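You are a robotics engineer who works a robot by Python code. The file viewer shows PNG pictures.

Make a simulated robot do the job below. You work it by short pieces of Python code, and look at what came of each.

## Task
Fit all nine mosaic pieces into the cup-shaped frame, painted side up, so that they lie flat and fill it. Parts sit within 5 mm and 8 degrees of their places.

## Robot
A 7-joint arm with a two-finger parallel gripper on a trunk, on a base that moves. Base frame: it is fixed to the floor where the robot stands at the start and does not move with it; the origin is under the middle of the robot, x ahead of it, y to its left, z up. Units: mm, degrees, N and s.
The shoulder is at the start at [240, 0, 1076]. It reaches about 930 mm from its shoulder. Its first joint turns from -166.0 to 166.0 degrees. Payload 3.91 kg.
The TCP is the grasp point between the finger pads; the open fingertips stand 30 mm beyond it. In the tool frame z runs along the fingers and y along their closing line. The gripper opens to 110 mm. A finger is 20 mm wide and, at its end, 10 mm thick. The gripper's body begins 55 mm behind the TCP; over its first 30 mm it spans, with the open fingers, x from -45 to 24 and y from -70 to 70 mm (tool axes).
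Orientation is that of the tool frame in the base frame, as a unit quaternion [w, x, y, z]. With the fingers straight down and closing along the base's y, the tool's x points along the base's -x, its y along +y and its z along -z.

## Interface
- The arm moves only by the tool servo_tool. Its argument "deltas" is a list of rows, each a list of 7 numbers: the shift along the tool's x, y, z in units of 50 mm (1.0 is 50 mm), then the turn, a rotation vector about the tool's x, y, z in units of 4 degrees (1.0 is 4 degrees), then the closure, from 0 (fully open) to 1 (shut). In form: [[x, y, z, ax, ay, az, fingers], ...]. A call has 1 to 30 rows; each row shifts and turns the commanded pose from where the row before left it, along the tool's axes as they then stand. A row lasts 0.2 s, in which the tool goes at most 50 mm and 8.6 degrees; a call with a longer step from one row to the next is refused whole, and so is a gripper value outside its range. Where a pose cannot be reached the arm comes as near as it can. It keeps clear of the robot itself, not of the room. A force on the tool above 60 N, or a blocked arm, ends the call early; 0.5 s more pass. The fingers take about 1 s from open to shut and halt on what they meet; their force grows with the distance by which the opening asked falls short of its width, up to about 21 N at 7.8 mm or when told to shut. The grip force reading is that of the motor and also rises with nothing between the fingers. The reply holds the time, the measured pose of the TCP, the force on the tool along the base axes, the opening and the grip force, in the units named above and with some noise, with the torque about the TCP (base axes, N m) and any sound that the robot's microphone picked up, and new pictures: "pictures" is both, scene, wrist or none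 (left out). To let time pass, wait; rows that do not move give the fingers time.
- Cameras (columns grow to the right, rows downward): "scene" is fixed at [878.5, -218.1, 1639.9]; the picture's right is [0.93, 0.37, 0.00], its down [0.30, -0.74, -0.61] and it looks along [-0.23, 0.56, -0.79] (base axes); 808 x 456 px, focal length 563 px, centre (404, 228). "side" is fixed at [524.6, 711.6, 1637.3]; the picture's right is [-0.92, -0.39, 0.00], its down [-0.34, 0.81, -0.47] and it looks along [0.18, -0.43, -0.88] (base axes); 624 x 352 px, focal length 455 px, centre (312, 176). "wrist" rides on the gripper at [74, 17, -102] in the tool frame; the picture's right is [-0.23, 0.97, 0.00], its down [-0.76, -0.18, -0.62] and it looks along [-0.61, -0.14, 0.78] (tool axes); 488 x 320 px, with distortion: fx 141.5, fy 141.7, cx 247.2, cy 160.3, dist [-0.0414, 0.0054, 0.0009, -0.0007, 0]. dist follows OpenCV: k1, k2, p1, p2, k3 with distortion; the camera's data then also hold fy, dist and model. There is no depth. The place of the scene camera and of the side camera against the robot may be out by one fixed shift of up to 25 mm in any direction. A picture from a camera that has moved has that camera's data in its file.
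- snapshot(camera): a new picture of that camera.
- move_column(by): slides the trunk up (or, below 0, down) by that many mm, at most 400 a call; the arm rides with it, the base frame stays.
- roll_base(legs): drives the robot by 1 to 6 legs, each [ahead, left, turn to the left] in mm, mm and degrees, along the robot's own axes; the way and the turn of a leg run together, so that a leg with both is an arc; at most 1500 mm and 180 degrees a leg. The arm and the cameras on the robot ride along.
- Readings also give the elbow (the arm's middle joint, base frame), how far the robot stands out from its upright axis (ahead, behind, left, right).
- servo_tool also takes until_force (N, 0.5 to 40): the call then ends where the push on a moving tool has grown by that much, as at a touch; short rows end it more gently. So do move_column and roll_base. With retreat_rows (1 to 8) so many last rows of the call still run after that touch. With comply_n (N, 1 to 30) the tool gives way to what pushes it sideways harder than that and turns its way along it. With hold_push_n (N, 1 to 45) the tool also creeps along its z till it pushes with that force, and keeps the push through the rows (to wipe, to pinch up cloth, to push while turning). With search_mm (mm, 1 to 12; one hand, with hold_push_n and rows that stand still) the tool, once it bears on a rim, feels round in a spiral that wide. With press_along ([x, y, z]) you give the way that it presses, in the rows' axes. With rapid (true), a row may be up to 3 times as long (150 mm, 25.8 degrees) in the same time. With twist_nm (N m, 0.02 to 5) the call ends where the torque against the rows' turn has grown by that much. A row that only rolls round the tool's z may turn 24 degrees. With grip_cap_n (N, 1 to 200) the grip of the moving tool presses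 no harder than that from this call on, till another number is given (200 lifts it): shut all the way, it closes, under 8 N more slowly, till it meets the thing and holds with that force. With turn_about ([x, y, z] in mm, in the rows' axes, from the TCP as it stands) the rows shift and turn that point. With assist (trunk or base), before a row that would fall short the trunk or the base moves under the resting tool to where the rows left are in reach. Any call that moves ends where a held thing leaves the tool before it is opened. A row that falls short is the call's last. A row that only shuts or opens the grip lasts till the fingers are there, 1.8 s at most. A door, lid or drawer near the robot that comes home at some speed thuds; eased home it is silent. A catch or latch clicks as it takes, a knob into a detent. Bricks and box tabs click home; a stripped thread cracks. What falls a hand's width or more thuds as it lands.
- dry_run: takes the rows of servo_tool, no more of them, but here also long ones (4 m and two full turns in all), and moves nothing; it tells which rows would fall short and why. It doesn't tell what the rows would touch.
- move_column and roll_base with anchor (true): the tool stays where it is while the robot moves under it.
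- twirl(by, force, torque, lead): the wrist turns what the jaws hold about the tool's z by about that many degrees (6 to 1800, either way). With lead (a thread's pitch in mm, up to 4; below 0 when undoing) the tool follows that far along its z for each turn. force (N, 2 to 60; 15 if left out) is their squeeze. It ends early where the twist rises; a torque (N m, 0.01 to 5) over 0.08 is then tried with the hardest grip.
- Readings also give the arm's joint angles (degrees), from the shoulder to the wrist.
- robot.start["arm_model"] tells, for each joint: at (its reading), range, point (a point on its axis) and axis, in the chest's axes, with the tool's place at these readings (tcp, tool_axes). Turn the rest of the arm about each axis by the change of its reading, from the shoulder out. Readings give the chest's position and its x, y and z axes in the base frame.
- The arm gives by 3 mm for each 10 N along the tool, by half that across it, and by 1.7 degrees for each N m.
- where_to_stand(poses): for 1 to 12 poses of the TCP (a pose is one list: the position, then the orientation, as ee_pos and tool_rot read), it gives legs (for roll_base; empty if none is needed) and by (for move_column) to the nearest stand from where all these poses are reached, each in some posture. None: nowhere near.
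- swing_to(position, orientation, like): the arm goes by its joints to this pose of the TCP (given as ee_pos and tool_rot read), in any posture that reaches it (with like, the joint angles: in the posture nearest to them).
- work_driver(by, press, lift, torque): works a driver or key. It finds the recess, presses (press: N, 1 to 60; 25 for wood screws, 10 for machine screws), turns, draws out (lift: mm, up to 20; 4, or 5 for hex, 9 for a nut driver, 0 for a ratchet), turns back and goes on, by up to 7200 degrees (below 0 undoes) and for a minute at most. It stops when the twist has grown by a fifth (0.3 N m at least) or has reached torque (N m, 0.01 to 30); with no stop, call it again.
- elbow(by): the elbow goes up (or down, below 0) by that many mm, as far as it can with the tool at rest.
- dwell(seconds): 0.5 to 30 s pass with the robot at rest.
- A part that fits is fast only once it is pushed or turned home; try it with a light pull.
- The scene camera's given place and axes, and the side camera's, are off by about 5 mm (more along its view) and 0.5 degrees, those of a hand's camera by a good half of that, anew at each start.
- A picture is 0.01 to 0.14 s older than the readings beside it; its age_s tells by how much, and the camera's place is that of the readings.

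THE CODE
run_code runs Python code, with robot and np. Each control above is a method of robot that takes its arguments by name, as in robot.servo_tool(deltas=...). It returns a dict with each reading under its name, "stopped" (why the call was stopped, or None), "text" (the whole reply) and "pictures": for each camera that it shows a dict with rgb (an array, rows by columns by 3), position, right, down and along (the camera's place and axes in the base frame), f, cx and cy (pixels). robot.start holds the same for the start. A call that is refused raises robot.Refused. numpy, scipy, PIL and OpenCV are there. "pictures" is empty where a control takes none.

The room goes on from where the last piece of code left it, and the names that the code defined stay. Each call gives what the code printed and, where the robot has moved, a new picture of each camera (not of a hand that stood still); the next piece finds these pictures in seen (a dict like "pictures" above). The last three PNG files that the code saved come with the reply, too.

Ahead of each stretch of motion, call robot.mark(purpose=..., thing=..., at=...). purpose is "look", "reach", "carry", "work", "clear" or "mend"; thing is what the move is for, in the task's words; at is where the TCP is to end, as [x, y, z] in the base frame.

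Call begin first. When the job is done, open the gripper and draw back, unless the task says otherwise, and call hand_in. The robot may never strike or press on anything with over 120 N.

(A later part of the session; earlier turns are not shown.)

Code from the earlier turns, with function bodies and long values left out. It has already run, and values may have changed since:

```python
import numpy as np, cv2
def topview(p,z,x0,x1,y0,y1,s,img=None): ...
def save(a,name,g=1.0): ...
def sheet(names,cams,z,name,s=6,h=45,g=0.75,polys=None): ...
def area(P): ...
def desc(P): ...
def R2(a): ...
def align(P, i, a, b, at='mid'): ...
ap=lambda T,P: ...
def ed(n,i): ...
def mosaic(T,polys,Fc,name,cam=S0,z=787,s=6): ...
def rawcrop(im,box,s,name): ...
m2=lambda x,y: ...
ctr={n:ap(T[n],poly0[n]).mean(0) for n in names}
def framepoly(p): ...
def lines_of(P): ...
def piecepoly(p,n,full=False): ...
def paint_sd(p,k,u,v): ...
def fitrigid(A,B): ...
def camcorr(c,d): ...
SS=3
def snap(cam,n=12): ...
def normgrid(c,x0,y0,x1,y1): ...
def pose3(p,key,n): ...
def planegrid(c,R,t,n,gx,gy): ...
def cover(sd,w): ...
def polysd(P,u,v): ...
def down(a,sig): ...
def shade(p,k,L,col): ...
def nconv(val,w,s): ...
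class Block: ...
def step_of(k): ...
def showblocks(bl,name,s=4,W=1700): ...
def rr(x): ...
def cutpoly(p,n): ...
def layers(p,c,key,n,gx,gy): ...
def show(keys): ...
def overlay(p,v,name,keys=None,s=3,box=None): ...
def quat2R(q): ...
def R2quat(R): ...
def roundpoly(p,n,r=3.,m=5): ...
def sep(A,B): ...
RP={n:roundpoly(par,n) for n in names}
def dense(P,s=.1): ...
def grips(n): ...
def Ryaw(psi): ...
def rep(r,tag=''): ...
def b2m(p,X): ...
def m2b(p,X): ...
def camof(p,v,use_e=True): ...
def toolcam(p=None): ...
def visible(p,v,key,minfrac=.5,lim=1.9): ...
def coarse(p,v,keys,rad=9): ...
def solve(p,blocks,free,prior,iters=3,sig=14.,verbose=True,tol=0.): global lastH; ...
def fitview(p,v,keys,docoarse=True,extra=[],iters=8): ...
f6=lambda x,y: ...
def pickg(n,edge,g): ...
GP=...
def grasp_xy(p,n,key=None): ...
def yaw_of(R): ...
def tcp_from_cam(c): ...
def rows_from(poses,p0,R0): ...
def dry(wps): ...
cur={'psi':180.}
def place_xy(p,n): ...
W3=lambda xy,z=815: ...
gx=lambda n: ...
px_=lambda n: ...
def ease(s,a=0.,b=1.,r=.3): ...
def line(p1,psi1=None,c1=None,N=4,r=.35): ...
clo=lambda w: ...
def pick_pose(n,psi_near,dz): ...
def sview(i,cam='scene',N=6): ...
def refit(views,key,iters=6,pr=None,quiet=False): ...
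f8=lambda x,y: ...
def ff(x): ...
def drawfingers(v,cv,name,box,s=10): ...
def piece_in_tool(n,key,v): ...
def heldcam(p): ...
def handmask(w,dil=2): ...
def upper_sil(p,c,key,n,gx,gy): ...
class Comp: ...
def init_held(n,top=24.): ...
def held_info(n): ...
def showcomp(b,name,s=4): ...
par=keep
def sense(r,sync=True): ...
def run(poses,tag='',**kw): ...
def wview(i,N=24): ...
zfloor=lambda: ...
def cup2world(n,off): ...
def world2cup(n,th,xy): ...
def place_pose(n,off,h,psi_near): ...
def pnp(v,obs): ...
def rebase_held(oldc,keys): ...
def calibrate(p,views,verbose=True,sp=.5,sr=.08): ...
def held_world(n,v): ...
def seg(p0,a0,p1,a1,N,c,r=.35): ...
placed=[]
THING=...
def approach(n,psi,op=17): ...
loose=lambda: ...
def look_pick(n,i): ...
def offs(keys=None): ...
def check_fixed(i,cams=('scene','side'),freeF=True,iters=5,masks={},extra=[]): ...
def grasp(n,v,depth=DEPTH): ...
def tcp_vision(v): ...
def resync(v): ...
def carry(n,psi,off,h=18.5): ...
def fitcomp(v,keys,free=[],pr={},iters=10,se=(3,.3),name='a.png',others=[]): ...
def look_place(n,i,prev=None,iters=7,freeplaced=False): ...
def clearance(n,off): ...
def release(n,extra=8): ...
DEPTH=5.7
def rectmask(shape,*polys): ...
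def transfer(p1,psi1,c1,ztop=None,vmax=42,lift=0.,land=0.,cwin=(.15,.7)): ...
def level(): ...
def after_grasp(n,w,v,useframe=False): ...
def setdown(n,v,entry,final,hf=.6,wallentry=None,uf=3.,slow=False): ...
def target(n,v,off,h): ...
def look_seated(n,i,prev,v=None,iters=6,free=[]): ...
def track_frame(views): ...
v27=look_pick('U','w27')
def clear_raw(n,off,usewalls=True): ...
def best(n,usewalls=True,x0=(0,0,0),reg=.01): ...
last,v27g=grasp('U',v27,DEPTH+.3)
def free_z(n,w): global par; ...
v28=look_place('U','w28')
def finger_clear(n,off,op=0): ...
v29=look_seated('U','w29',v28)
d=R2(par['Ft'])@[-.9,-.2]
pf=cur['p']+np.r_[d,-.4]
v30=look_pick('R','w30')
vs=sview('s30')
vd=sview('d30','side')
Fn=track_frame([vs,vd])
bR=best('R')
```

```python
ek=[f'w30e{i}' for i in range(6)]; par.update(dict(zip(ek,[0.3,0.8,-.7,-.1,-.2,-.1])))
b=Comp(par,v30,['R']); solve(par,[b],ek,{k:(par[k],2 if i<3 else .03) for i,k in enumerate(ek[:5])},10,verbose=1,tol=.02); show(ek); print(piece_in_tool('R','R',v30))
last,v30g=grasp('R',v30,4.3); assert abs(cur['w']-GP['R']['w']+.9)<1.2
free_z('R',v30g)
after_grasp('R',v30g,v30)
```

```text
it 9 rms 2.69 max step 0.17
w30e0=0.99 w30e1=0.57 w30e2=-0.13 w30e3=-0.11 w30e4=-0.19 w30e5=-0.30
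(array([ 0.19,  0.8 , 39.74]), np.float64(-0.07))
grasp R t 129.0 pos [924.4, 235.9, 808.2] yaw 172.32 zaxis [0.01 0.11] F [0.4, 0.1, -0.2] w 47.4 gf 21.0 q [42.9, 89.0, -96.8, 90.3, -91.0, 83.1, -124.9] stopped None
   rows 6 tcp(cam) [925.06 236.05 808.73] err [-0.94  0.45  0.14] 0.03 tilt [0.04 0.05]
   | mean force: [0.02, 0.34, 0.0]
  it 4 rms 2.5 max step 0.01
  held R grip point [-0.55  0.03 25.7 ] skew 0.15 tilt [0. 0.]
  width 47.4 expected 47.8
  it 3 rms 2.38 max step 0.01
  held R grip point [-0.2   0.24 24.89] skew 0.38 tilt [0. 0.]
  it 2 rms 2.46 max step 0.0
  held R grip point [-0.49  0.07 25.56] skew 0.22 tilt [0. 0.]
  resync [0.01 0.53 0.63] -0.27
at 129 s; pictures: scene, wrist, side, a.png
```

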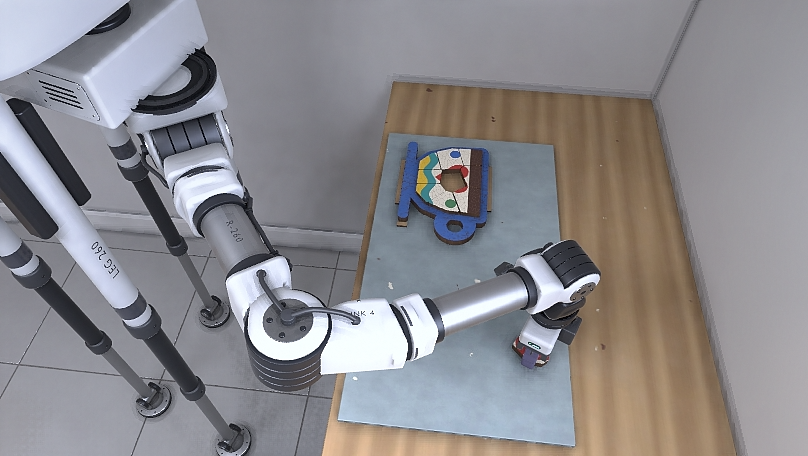

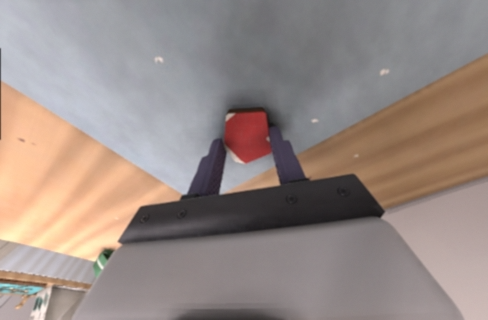

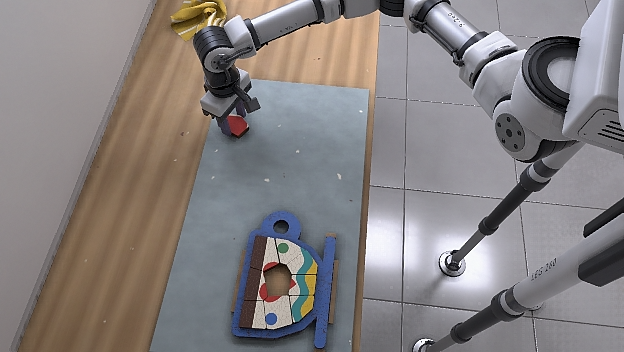

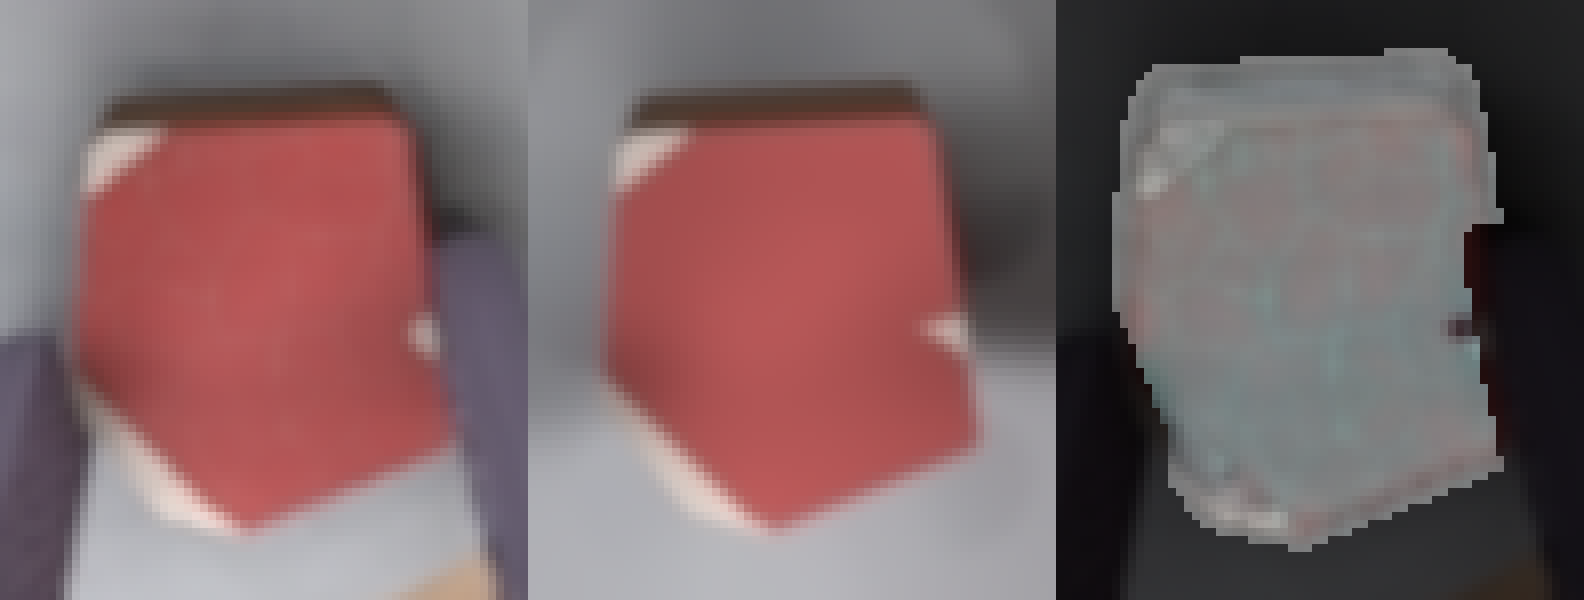

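```python
par['R#z']=-25.3; b=Comp(par,v30g,['R#']); solve(par,[b],['R#t','R#x','R#y'],{},8,verbose=1,tol=.01); held_info('R')
last=carry('R',126,bR,h=18.5)
v31=look_place('R','w31',iters=8)
```

```text
it 2 rms 2.41 max step 0.01
  held R grip point [-0.39  0.12 25.3 ] skew 0.29 tilt [0. 0.]
carry R t 132.5 pos [679.4, 521.9, 834.3] yaw 126.10 zaxis [-0.1   0.05] F [0.0, -0.5, 0.1] w 47.4 gf 20.9 q [13.4, 91.6, -96.7, 116.9, -91.4, 83.2, -22.8] stopped None
   rows 17 tcp(cam) [680.14 522.71 834.81] err [-1.88 -0.46 -1.97] 0.53 tilt [-0.27  0.14]
  it 7 rms 4.32 max step 0.14
  w31 ['F', 'R#', 'Y1@', 'Y3@', 'Y2@', 'G@', 'A@', 'B1@', 'B2@', 'U@'] [] e [ 0.16 -0.32 -0.1  -0.07 -0.02 -0.05]
  held R grip point [-0.35  0.26 25.3 ] skew -0.30 tilt [0. 0.]
  piece R off (du,dv,deg) [-0.3  -1.56 -0.3 ] height 16.85 tilt [ 0.25 -0.07]
at 133 s; pictures: scene, wrist, side, a.png
```

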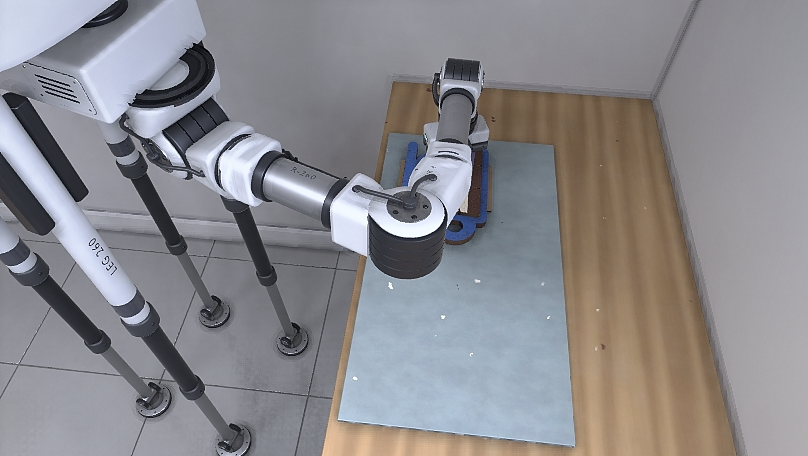

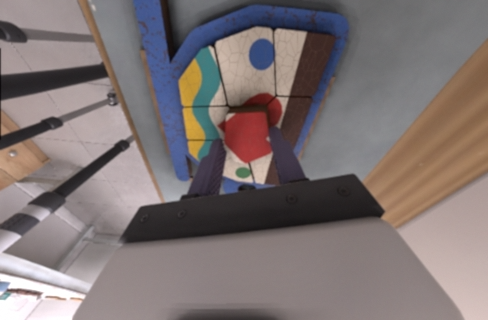

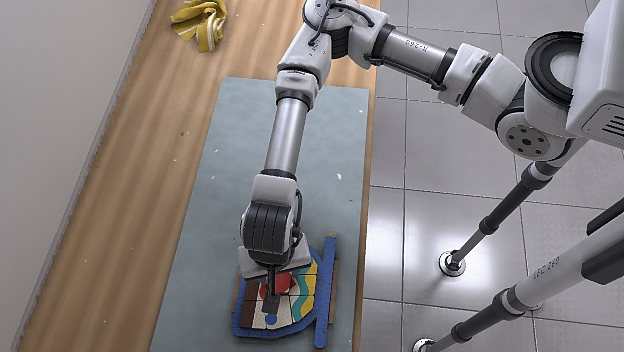

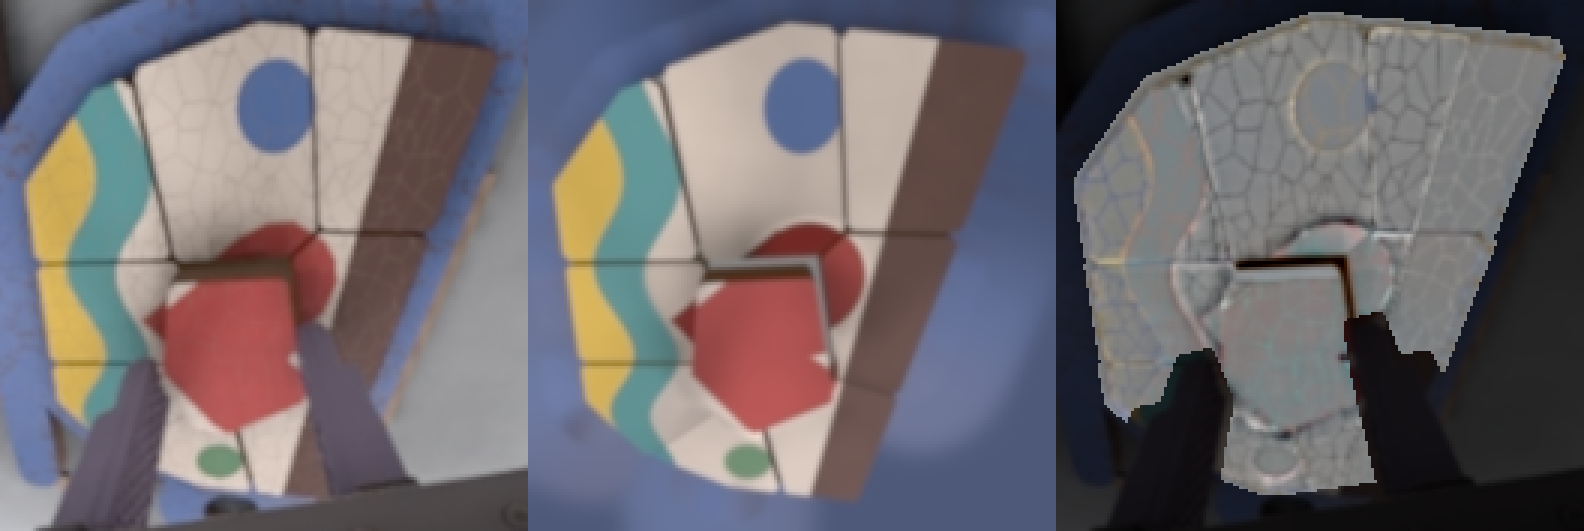

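```python
_u=Comp.update
def upd(s,p,it=2):
    _u(s,p,it)
    if 'bg' in s.fld and np.ptp(s.fld['bg'])<1e-6:
        s.fld['bg'][:]=np.array([.17,.12,.09],np.float32); s.fup['bg']=cv2.resize(s.fld['bg']**np.float32(p[s.v['k']+'gam']),None,fx=SS,fy=SS); s.pred=s.render(p,s.cov(p)[0])
import inspect
_full=np.full_like
def upd(s,p,it=2):
    np.full_like=lambda a,v,*k,**kw:(_full(a,0)+np.array([.19,.13,.10],np.float32)) if (np.isscalar(v) and v==.4 and getattr(a,'ndim',0)==3) else _full(a,v,*k,**kw)
    try: _u(s,p,it)
    finally: np.full_like=_full
Comp.update=upd
b=fitcomp(v31,['F','R#']+placed,['R#t','R#x','R#y'],se=(3,.04),iters=6); held_info('R'); held_world('R',v31)
pa,aa=target('R',v31,bR,15.8)
robot.mark(purpose='carry',thing=THING['R'],at=[float(x) for x in target('R',v31,bR,5.8)[0]])
last=run(seg(cur['p'],cur['psi'],pa,aa,2,1.,0)+[(pa,aa,1.)],'centre R',until_force=3)
v32=look_place('R','w32',v31,iters=6); print(clearance('R',held_world('R',v32)[0]))
```

```text
it 5 rms 2.79 max step 0.1
  w31 ['F', 'R#', 'Y1@', 'Y3@', 'Y2@', 'G@', 'A@', 'B1@', 'B2@', 'U@'] [] e [ 0.19 -0.33 -0.07 -0.07 -0.01 -0.05]
  held R grip point [-0.52  0.14 25.3 ] skew 0.24 tilt [0. 0.]
  piece R off (du,dv,deg) [-0.06 -1.59  0.23] height 16.87 tilt [ 0.26 -0.06]
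centre R t 133.4 pos [681.4, 523.0, 833.8] yaw 125.74 zaxis [-0.2  0.1] F [-0.5, 0.0, -0.2] w 47.4 gf 20.6 q [13.4, 91.6, -96.8, 116.5, -91.5, 83.1, -22.7] stopped None
   rows 3 tcp(cam) [681.01 523.46 834.81] err [-2.9  -0.48 -0.9 ] 0.27 tilt [-0.28  0.14]
  it 5 rms 2.81 max step 0.16
  w32 ['F', 'R#', 'Y1@', 'Y3@', 'Y2@', 'G@', 'A@', 'B1@', 'B2@', 'U@'] [] e [ 0.92 -0.75 -1.46 -0.05 -0.03  0.17]
  held R grip point [-0.5   0.23 25.3 ] skew 0.08 tilt [0. 0.]
  piece R off (du,dv,deg) [-0.08  0.43 -0.39] height 15.48 tilt [ 0.24 -0.08]
  piece R off (du,dv,deg) [-0.08  0.43 -0.39] height 15.48 tilt [ 0.24 -0.08]
{'Y3': 1.45, 'Y2': 1.71, 'G': 1.5, 'A': 1.21, 'B2': 1.62, 'U': 1.84}
at 133 s; pictures: scene, wrist, side, a.png
```

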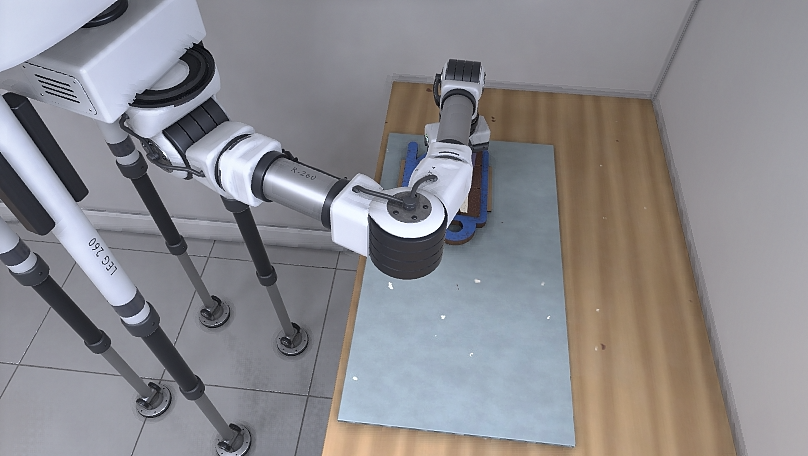

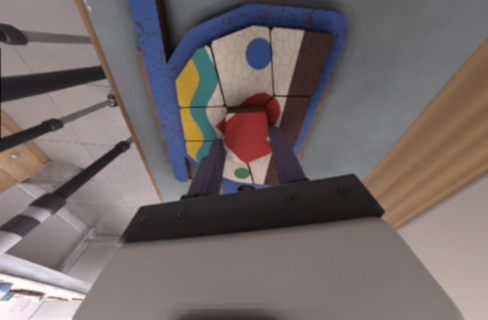

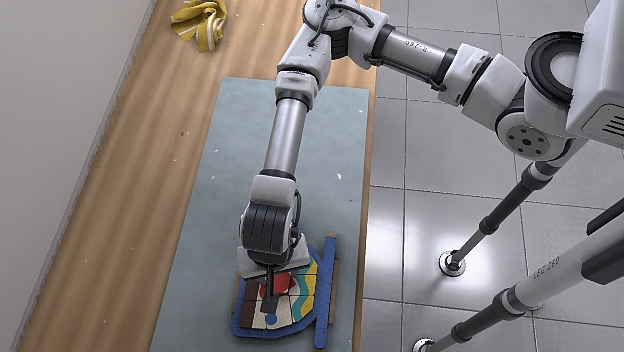

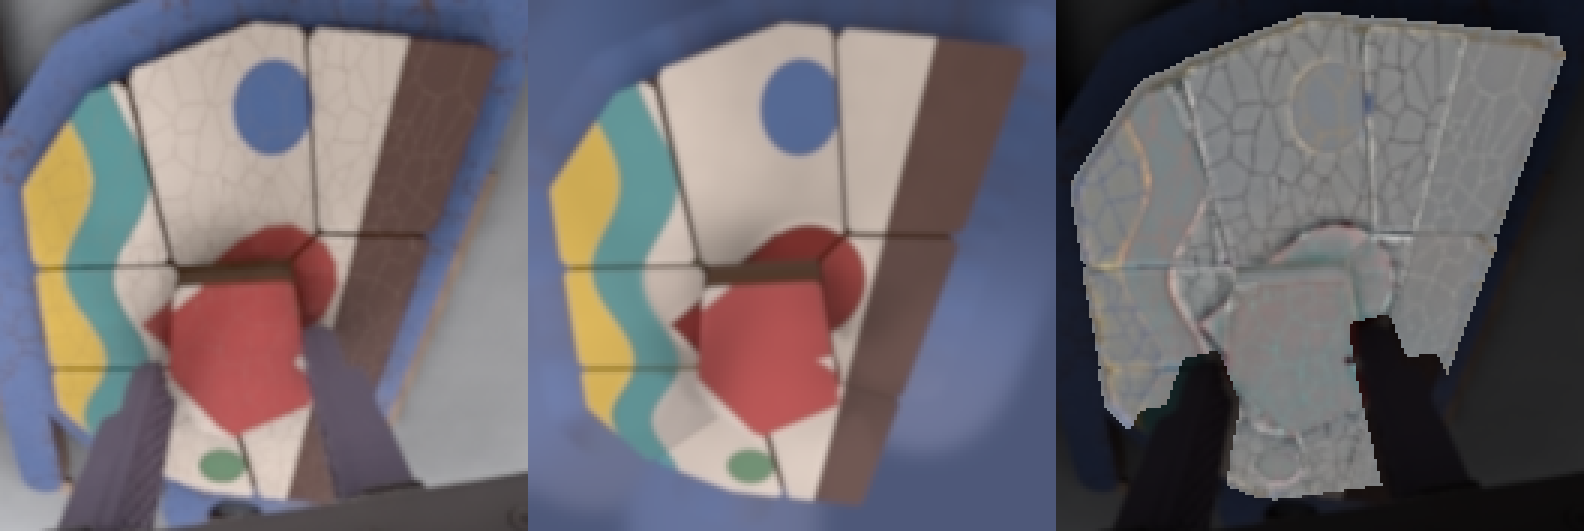

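```python
pf,af=target('R',v32,(-.25,.42,-.3),5.6); p0=cur['p'].copy(); dz=p0[2]-pf[2]
robot.mark(purpose='carry',thing=THING['R'],at=[float(x) for x in pf])
poses=[(np.r_[pf[:2],p0[2]-dz*u],af,1.) for u in(.1,.22,.35,.55,.75,.9,1,1,1)]
last=run(poses,'insert R',until_force=2.5)
v33=look_seated('R','w33',v32)
```

```text
insert R t 135.4 pos [679.5, 523.1, 825.7] yaw 125.74 zaxis [-0.2  0.1] F [0.9, -0.3, -0.4] w 47.4 gf 20.9 q [13.3, 91.0, -97.8, 116.4, -92.5, 82.5, -22.5] stopped None
   rows 9 tcp(cam) [681.31 522.32 825.15] err [-2.54 -1.79 -0.7 ] 0.21 tilt [-0.12  0.16]
   | mean force: [0.05, -0.14, -0.53]
  piece R off (du,dv,deg) [ 1.12  0.5  -0.37] height 5.78 tilt [ 0.09 -0.11]
  it 5 rms 2.78 max step 0.32
  w33 ['F', 'Y1@', 'Y3@', 'Y2@', 'G@', 'A@', 'B1@', 'B2@', 'U@', 'R@'] [] e [ 0.04  0.53 -0.76 -0.08  0.02  0.13]
    R@ [-0.41 -0.23 -0.49]
   height 6.57 {'Y1': 6.31, 'Y3': 0.77, 'Y2': 1.35, 'G': 1.69, 'A': 1.83, 'B2': 2.1, 'U': 1.44}
at 135 s; pictures: scene, wrist, side, a.png
```

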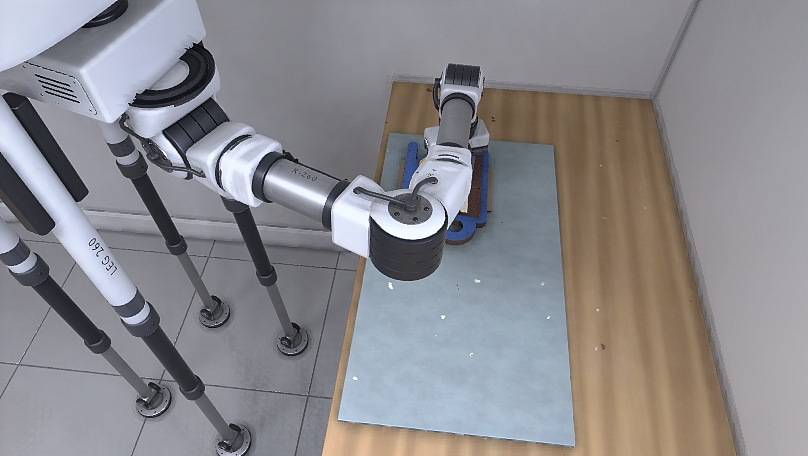

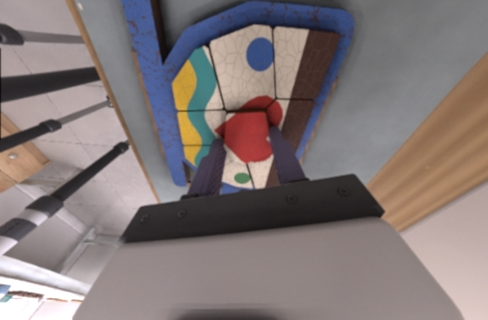

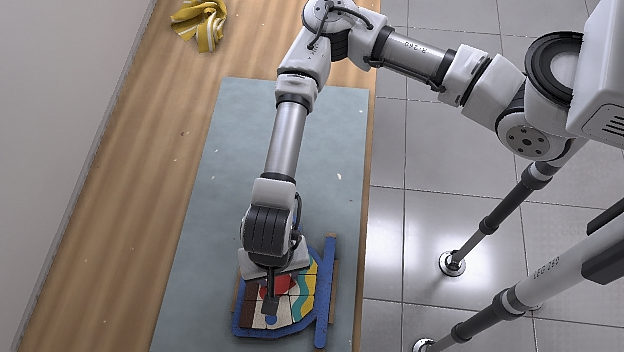

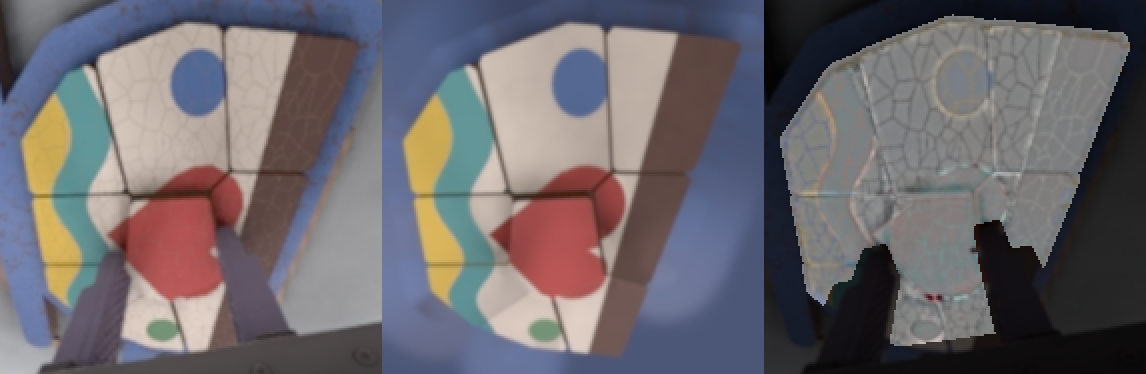

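```python
last=release('R')
v34=wview('w34'); par.update({f'w34e{k}':par[f'w33e{k}'] for k in range(6)}); par['R@z']=zfloor()+par['th']+.5
fitcomp(v34,['F']+placed,['R@'+a for a in 'txyz'],se=(3,.04),iters=8); offs(['R@']); print('height',par['R@z']-par['th']-zfloor())
```

```text
release R t 136.2 pos [679.5, 523.1, 825.7] yaw 125.74 zaxis [-0.2  0.1] F [0.2, 0.4, -0.5] w 56.5 gf 0.0 q [13.3, 91.0, -97.8, 116.4, -92.5, 82.5, -22.6] stopped None
   rows 1 tcp(cam) [681.31 522.33 825.25] err [-2.53 -1.78 -0.61] 0.21 tilt [-0.12  0.16]
   | mean force: [0.15, 0.17, -0.3]
  it 7 rms 2.51 max step 0.13
  w34 ['F', 'Y1@', 'Y3@', 'Y2@', 'G@', 'A@', 'B1@', 'B2@', 'U@', 'R@'] [] e [-0.06  0.66 -0.82 -0.13 -0.02  0.14]
    R@ [-0.18 -0.35 -0.75]
height -0.7027501417111353
at 136 s; pictures: scene, wrist, side, a.png
```

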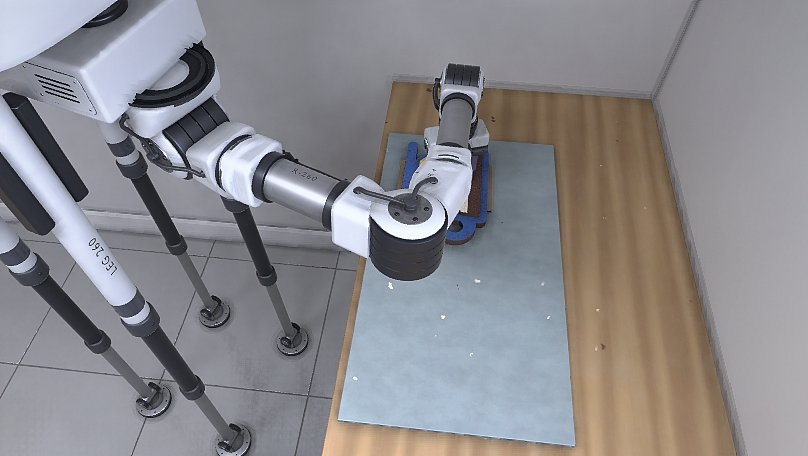

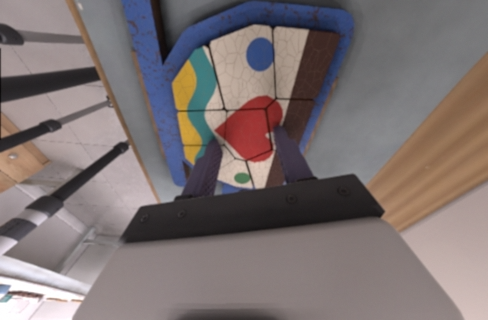

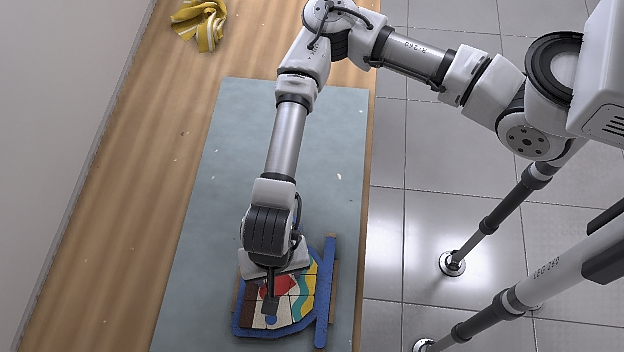

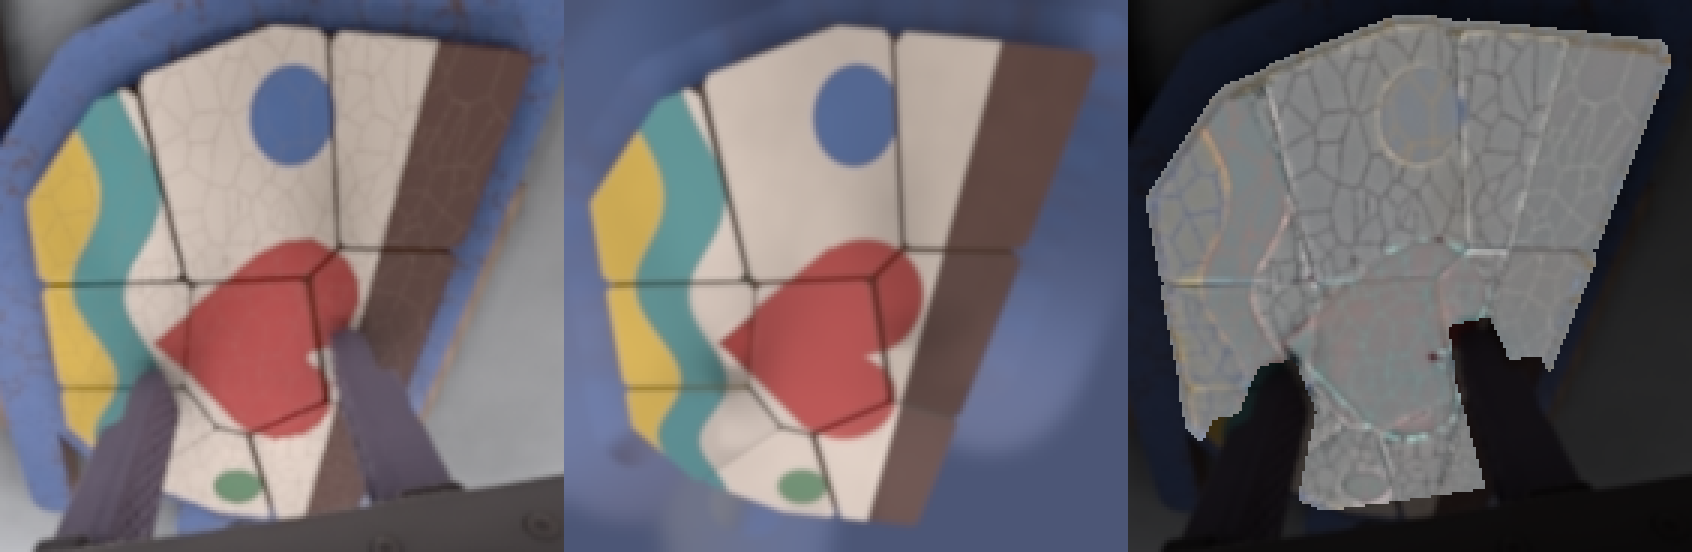

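```python
p1=np.array([740.,190,950]); robot.mark(purpose='clear',thing='mosaic in the cup-shaped frame',at=[float(x) for x in p1])
poses=transfer(p1,cur['psi'],0.,lift=2); last=run(poses+[poses[-1]],'draw back')
par.pop('R@z')
vs=sview('s35'); vd=sview('d35','side'); Fn=track_frame([vs,vd]); par.update(Ft=Fn[0],Fx=Fn[1],Fy=Fn[2])
for k in placed: par[k+'z']=zfloor()+par['th']
check_fixed(35,freeF=False,iters=5,extra=[k+'z' for k in placed])
print('heights over the floor',{k[:-1]:round(float(par[k+'z']-zfloor()-par['th']),2) for k in placed})
save(np.hstack([topview(camof(par,v),zfloor()+14,570,790,400,660,3.5) for v in(vs,vd)]),'a.png',.8)
```

```text
draw back t 139.8 pos [738.9, 190.0, 948.6] yaw 125.74 zaxis [0.1 0.2] F [0.4, 0.2, -0.3] w 110.0 gf 0.0 q [69.2, 97.1, -80.0, 128.2, -78.2, 93.1, -65.9] stopped None
   rows 16 tcp(cam) [739.04 188.25 948.72] err [-0.96 -1.75 -1.28] 0.3 tilt [0.05 0.26]
   frame since start: deg -0.15 dx 0.33 dy 0.62 rms 0.162
  it 4 rms 16.87 max step 0.47
   frame moved [0. 0. 0.]
    Y1@ [ 0.36  0.16 -0.36]
    Y3@ [ 0.2   0.03 -0.15]
    Y2@ [0.82 0.02 0.19]
    G@ [-0.01 -0.86 -0.  ]
    A@ [-0.26  0.74 -0.11]
    B1@ [-0.31  0.67 -0.33]
    B2@ [ 0.02  0.72 -0.4 ]
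    U@ [-0.65  0.61 -0.7 ]
    R@ [-0.33 -0.56 -0.69]
heights over the floor {'Y1': -0.54, 'Y3': 0.45, 'Y2': -0.46, 'G': 0.28, 'A': 0.01, 'B1': 0.33, 'B2': -0.13, 'U': 0.13, 'R': -0.3}
at 140 s; pictures: scene, wrist, side, b.png, c.png, a.png
```

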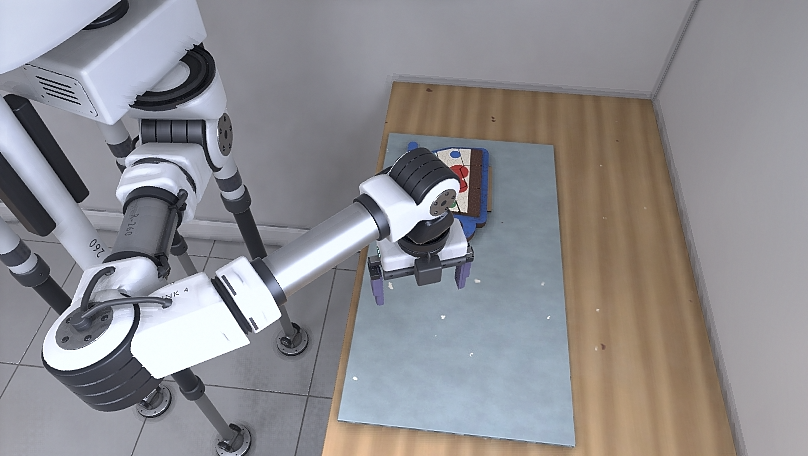

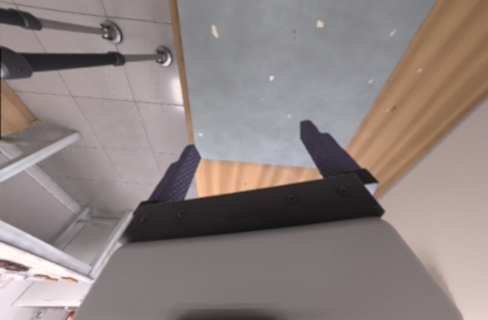

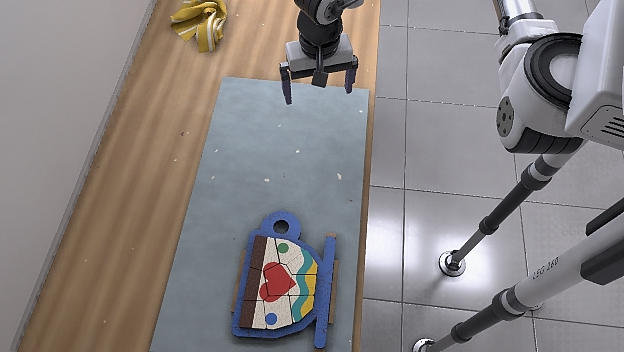

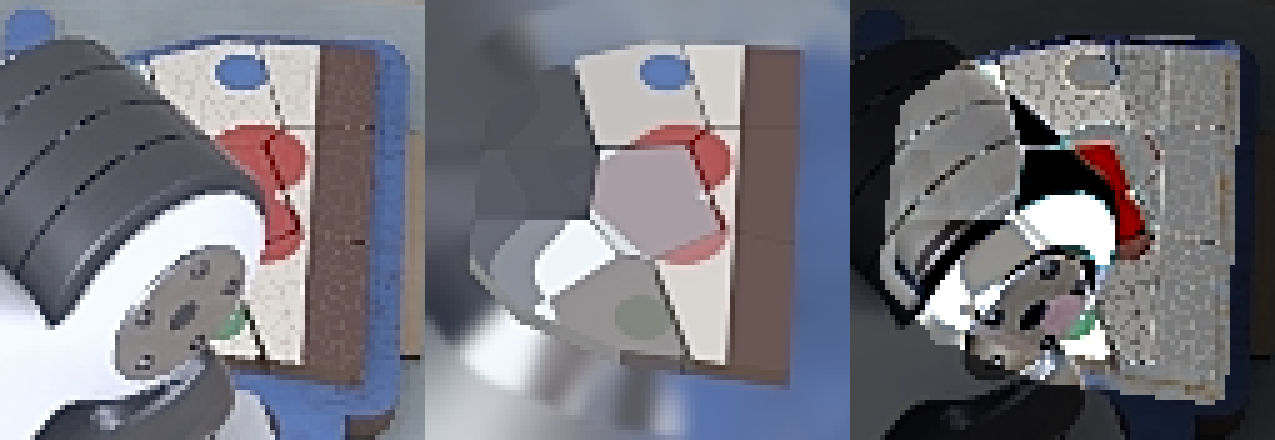

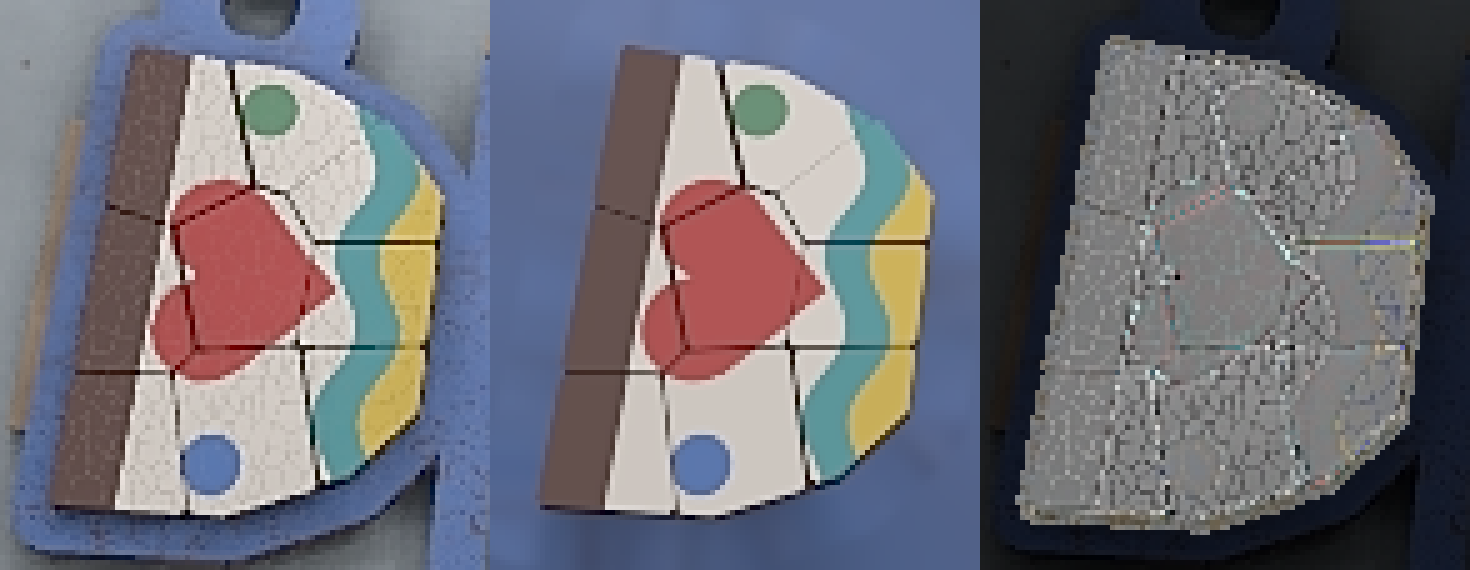

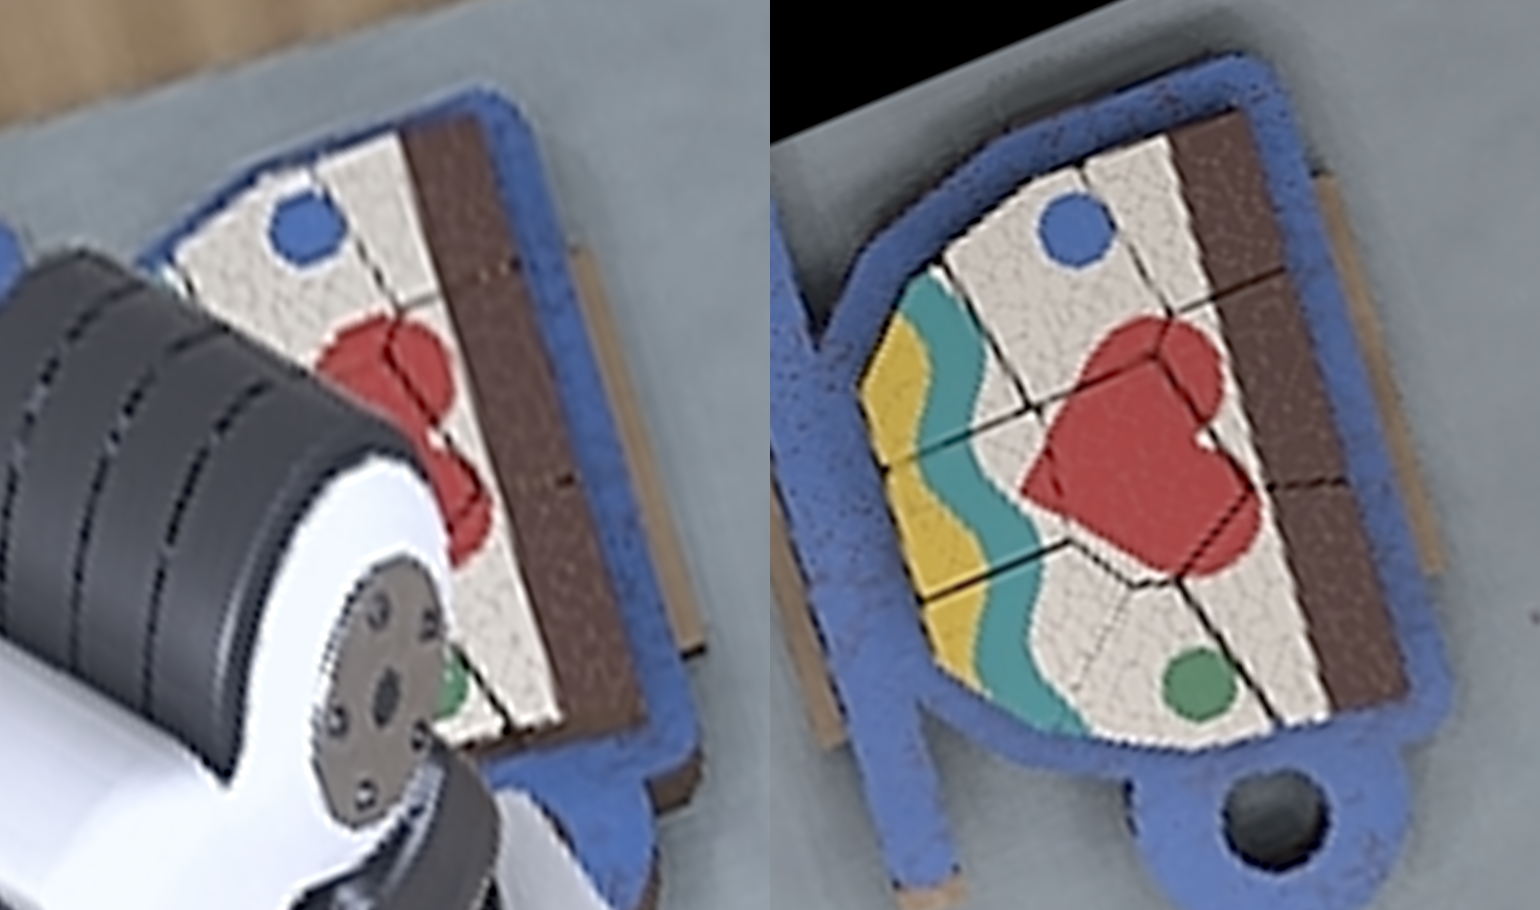

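```python
m=rectmask((456,808),[(380,150),(412,145),(430,146),(464,177),(464,200),(456,214),(480,260),(380,260)])
vs['mask']=m; Fn=track_frame([vs,vd]); par.update(Ft=Fn[0],Fx=Fn[1],Fy=Fn[2])
for k in placed: par[k+'z']=zfloor()+par['th']
bl=[Comp(par,v,['F']+placed) for v in(vs,vd,v34)]
solve(par,bl,[k+a for k in placed for a in 'txyz'],{},5,verbose=1,tol=.03); offs()
print('heights over the floor',{k[:-1]:round(float(par[k+'z']-zfloor()-par['th']),2) for k in placed})
```

```text
frame since start: deg -0.16 dx 0.28 dy 0.55 rms 0.067
  it 4 rms 4.05 max step 0.07
    Y1@ [ 0.29  0.23 -0.48]
    Y3@ [ 0.25  0.13 -0.16]
    Y2@ [0.63 0.05 0.13]
    G@ [ 0.08 -0.74 -0.01]
    A@ [-0.33  0.79 -0.12]
    B1@ [-0.36  0.73 -0.36]
    B2@ [-0.11  0.79 -0.35]
    U@ [-0.68  0.66 -0.57]
    R@ [-0.29 -0.42 -0.62]
heights over the floor {'Y1': -0.32, 'Y3': -0.0, 'Y2': -0.11, 'G': -0.11, 'A': -0.19, 'B1': 0.45, 'B2': -0.11, 'U': 0.13, 'R': -0.47}
at 140 s; pictures: none, as the robot has not moved
```

Request:
hand_in()

```text
Handed in.
```

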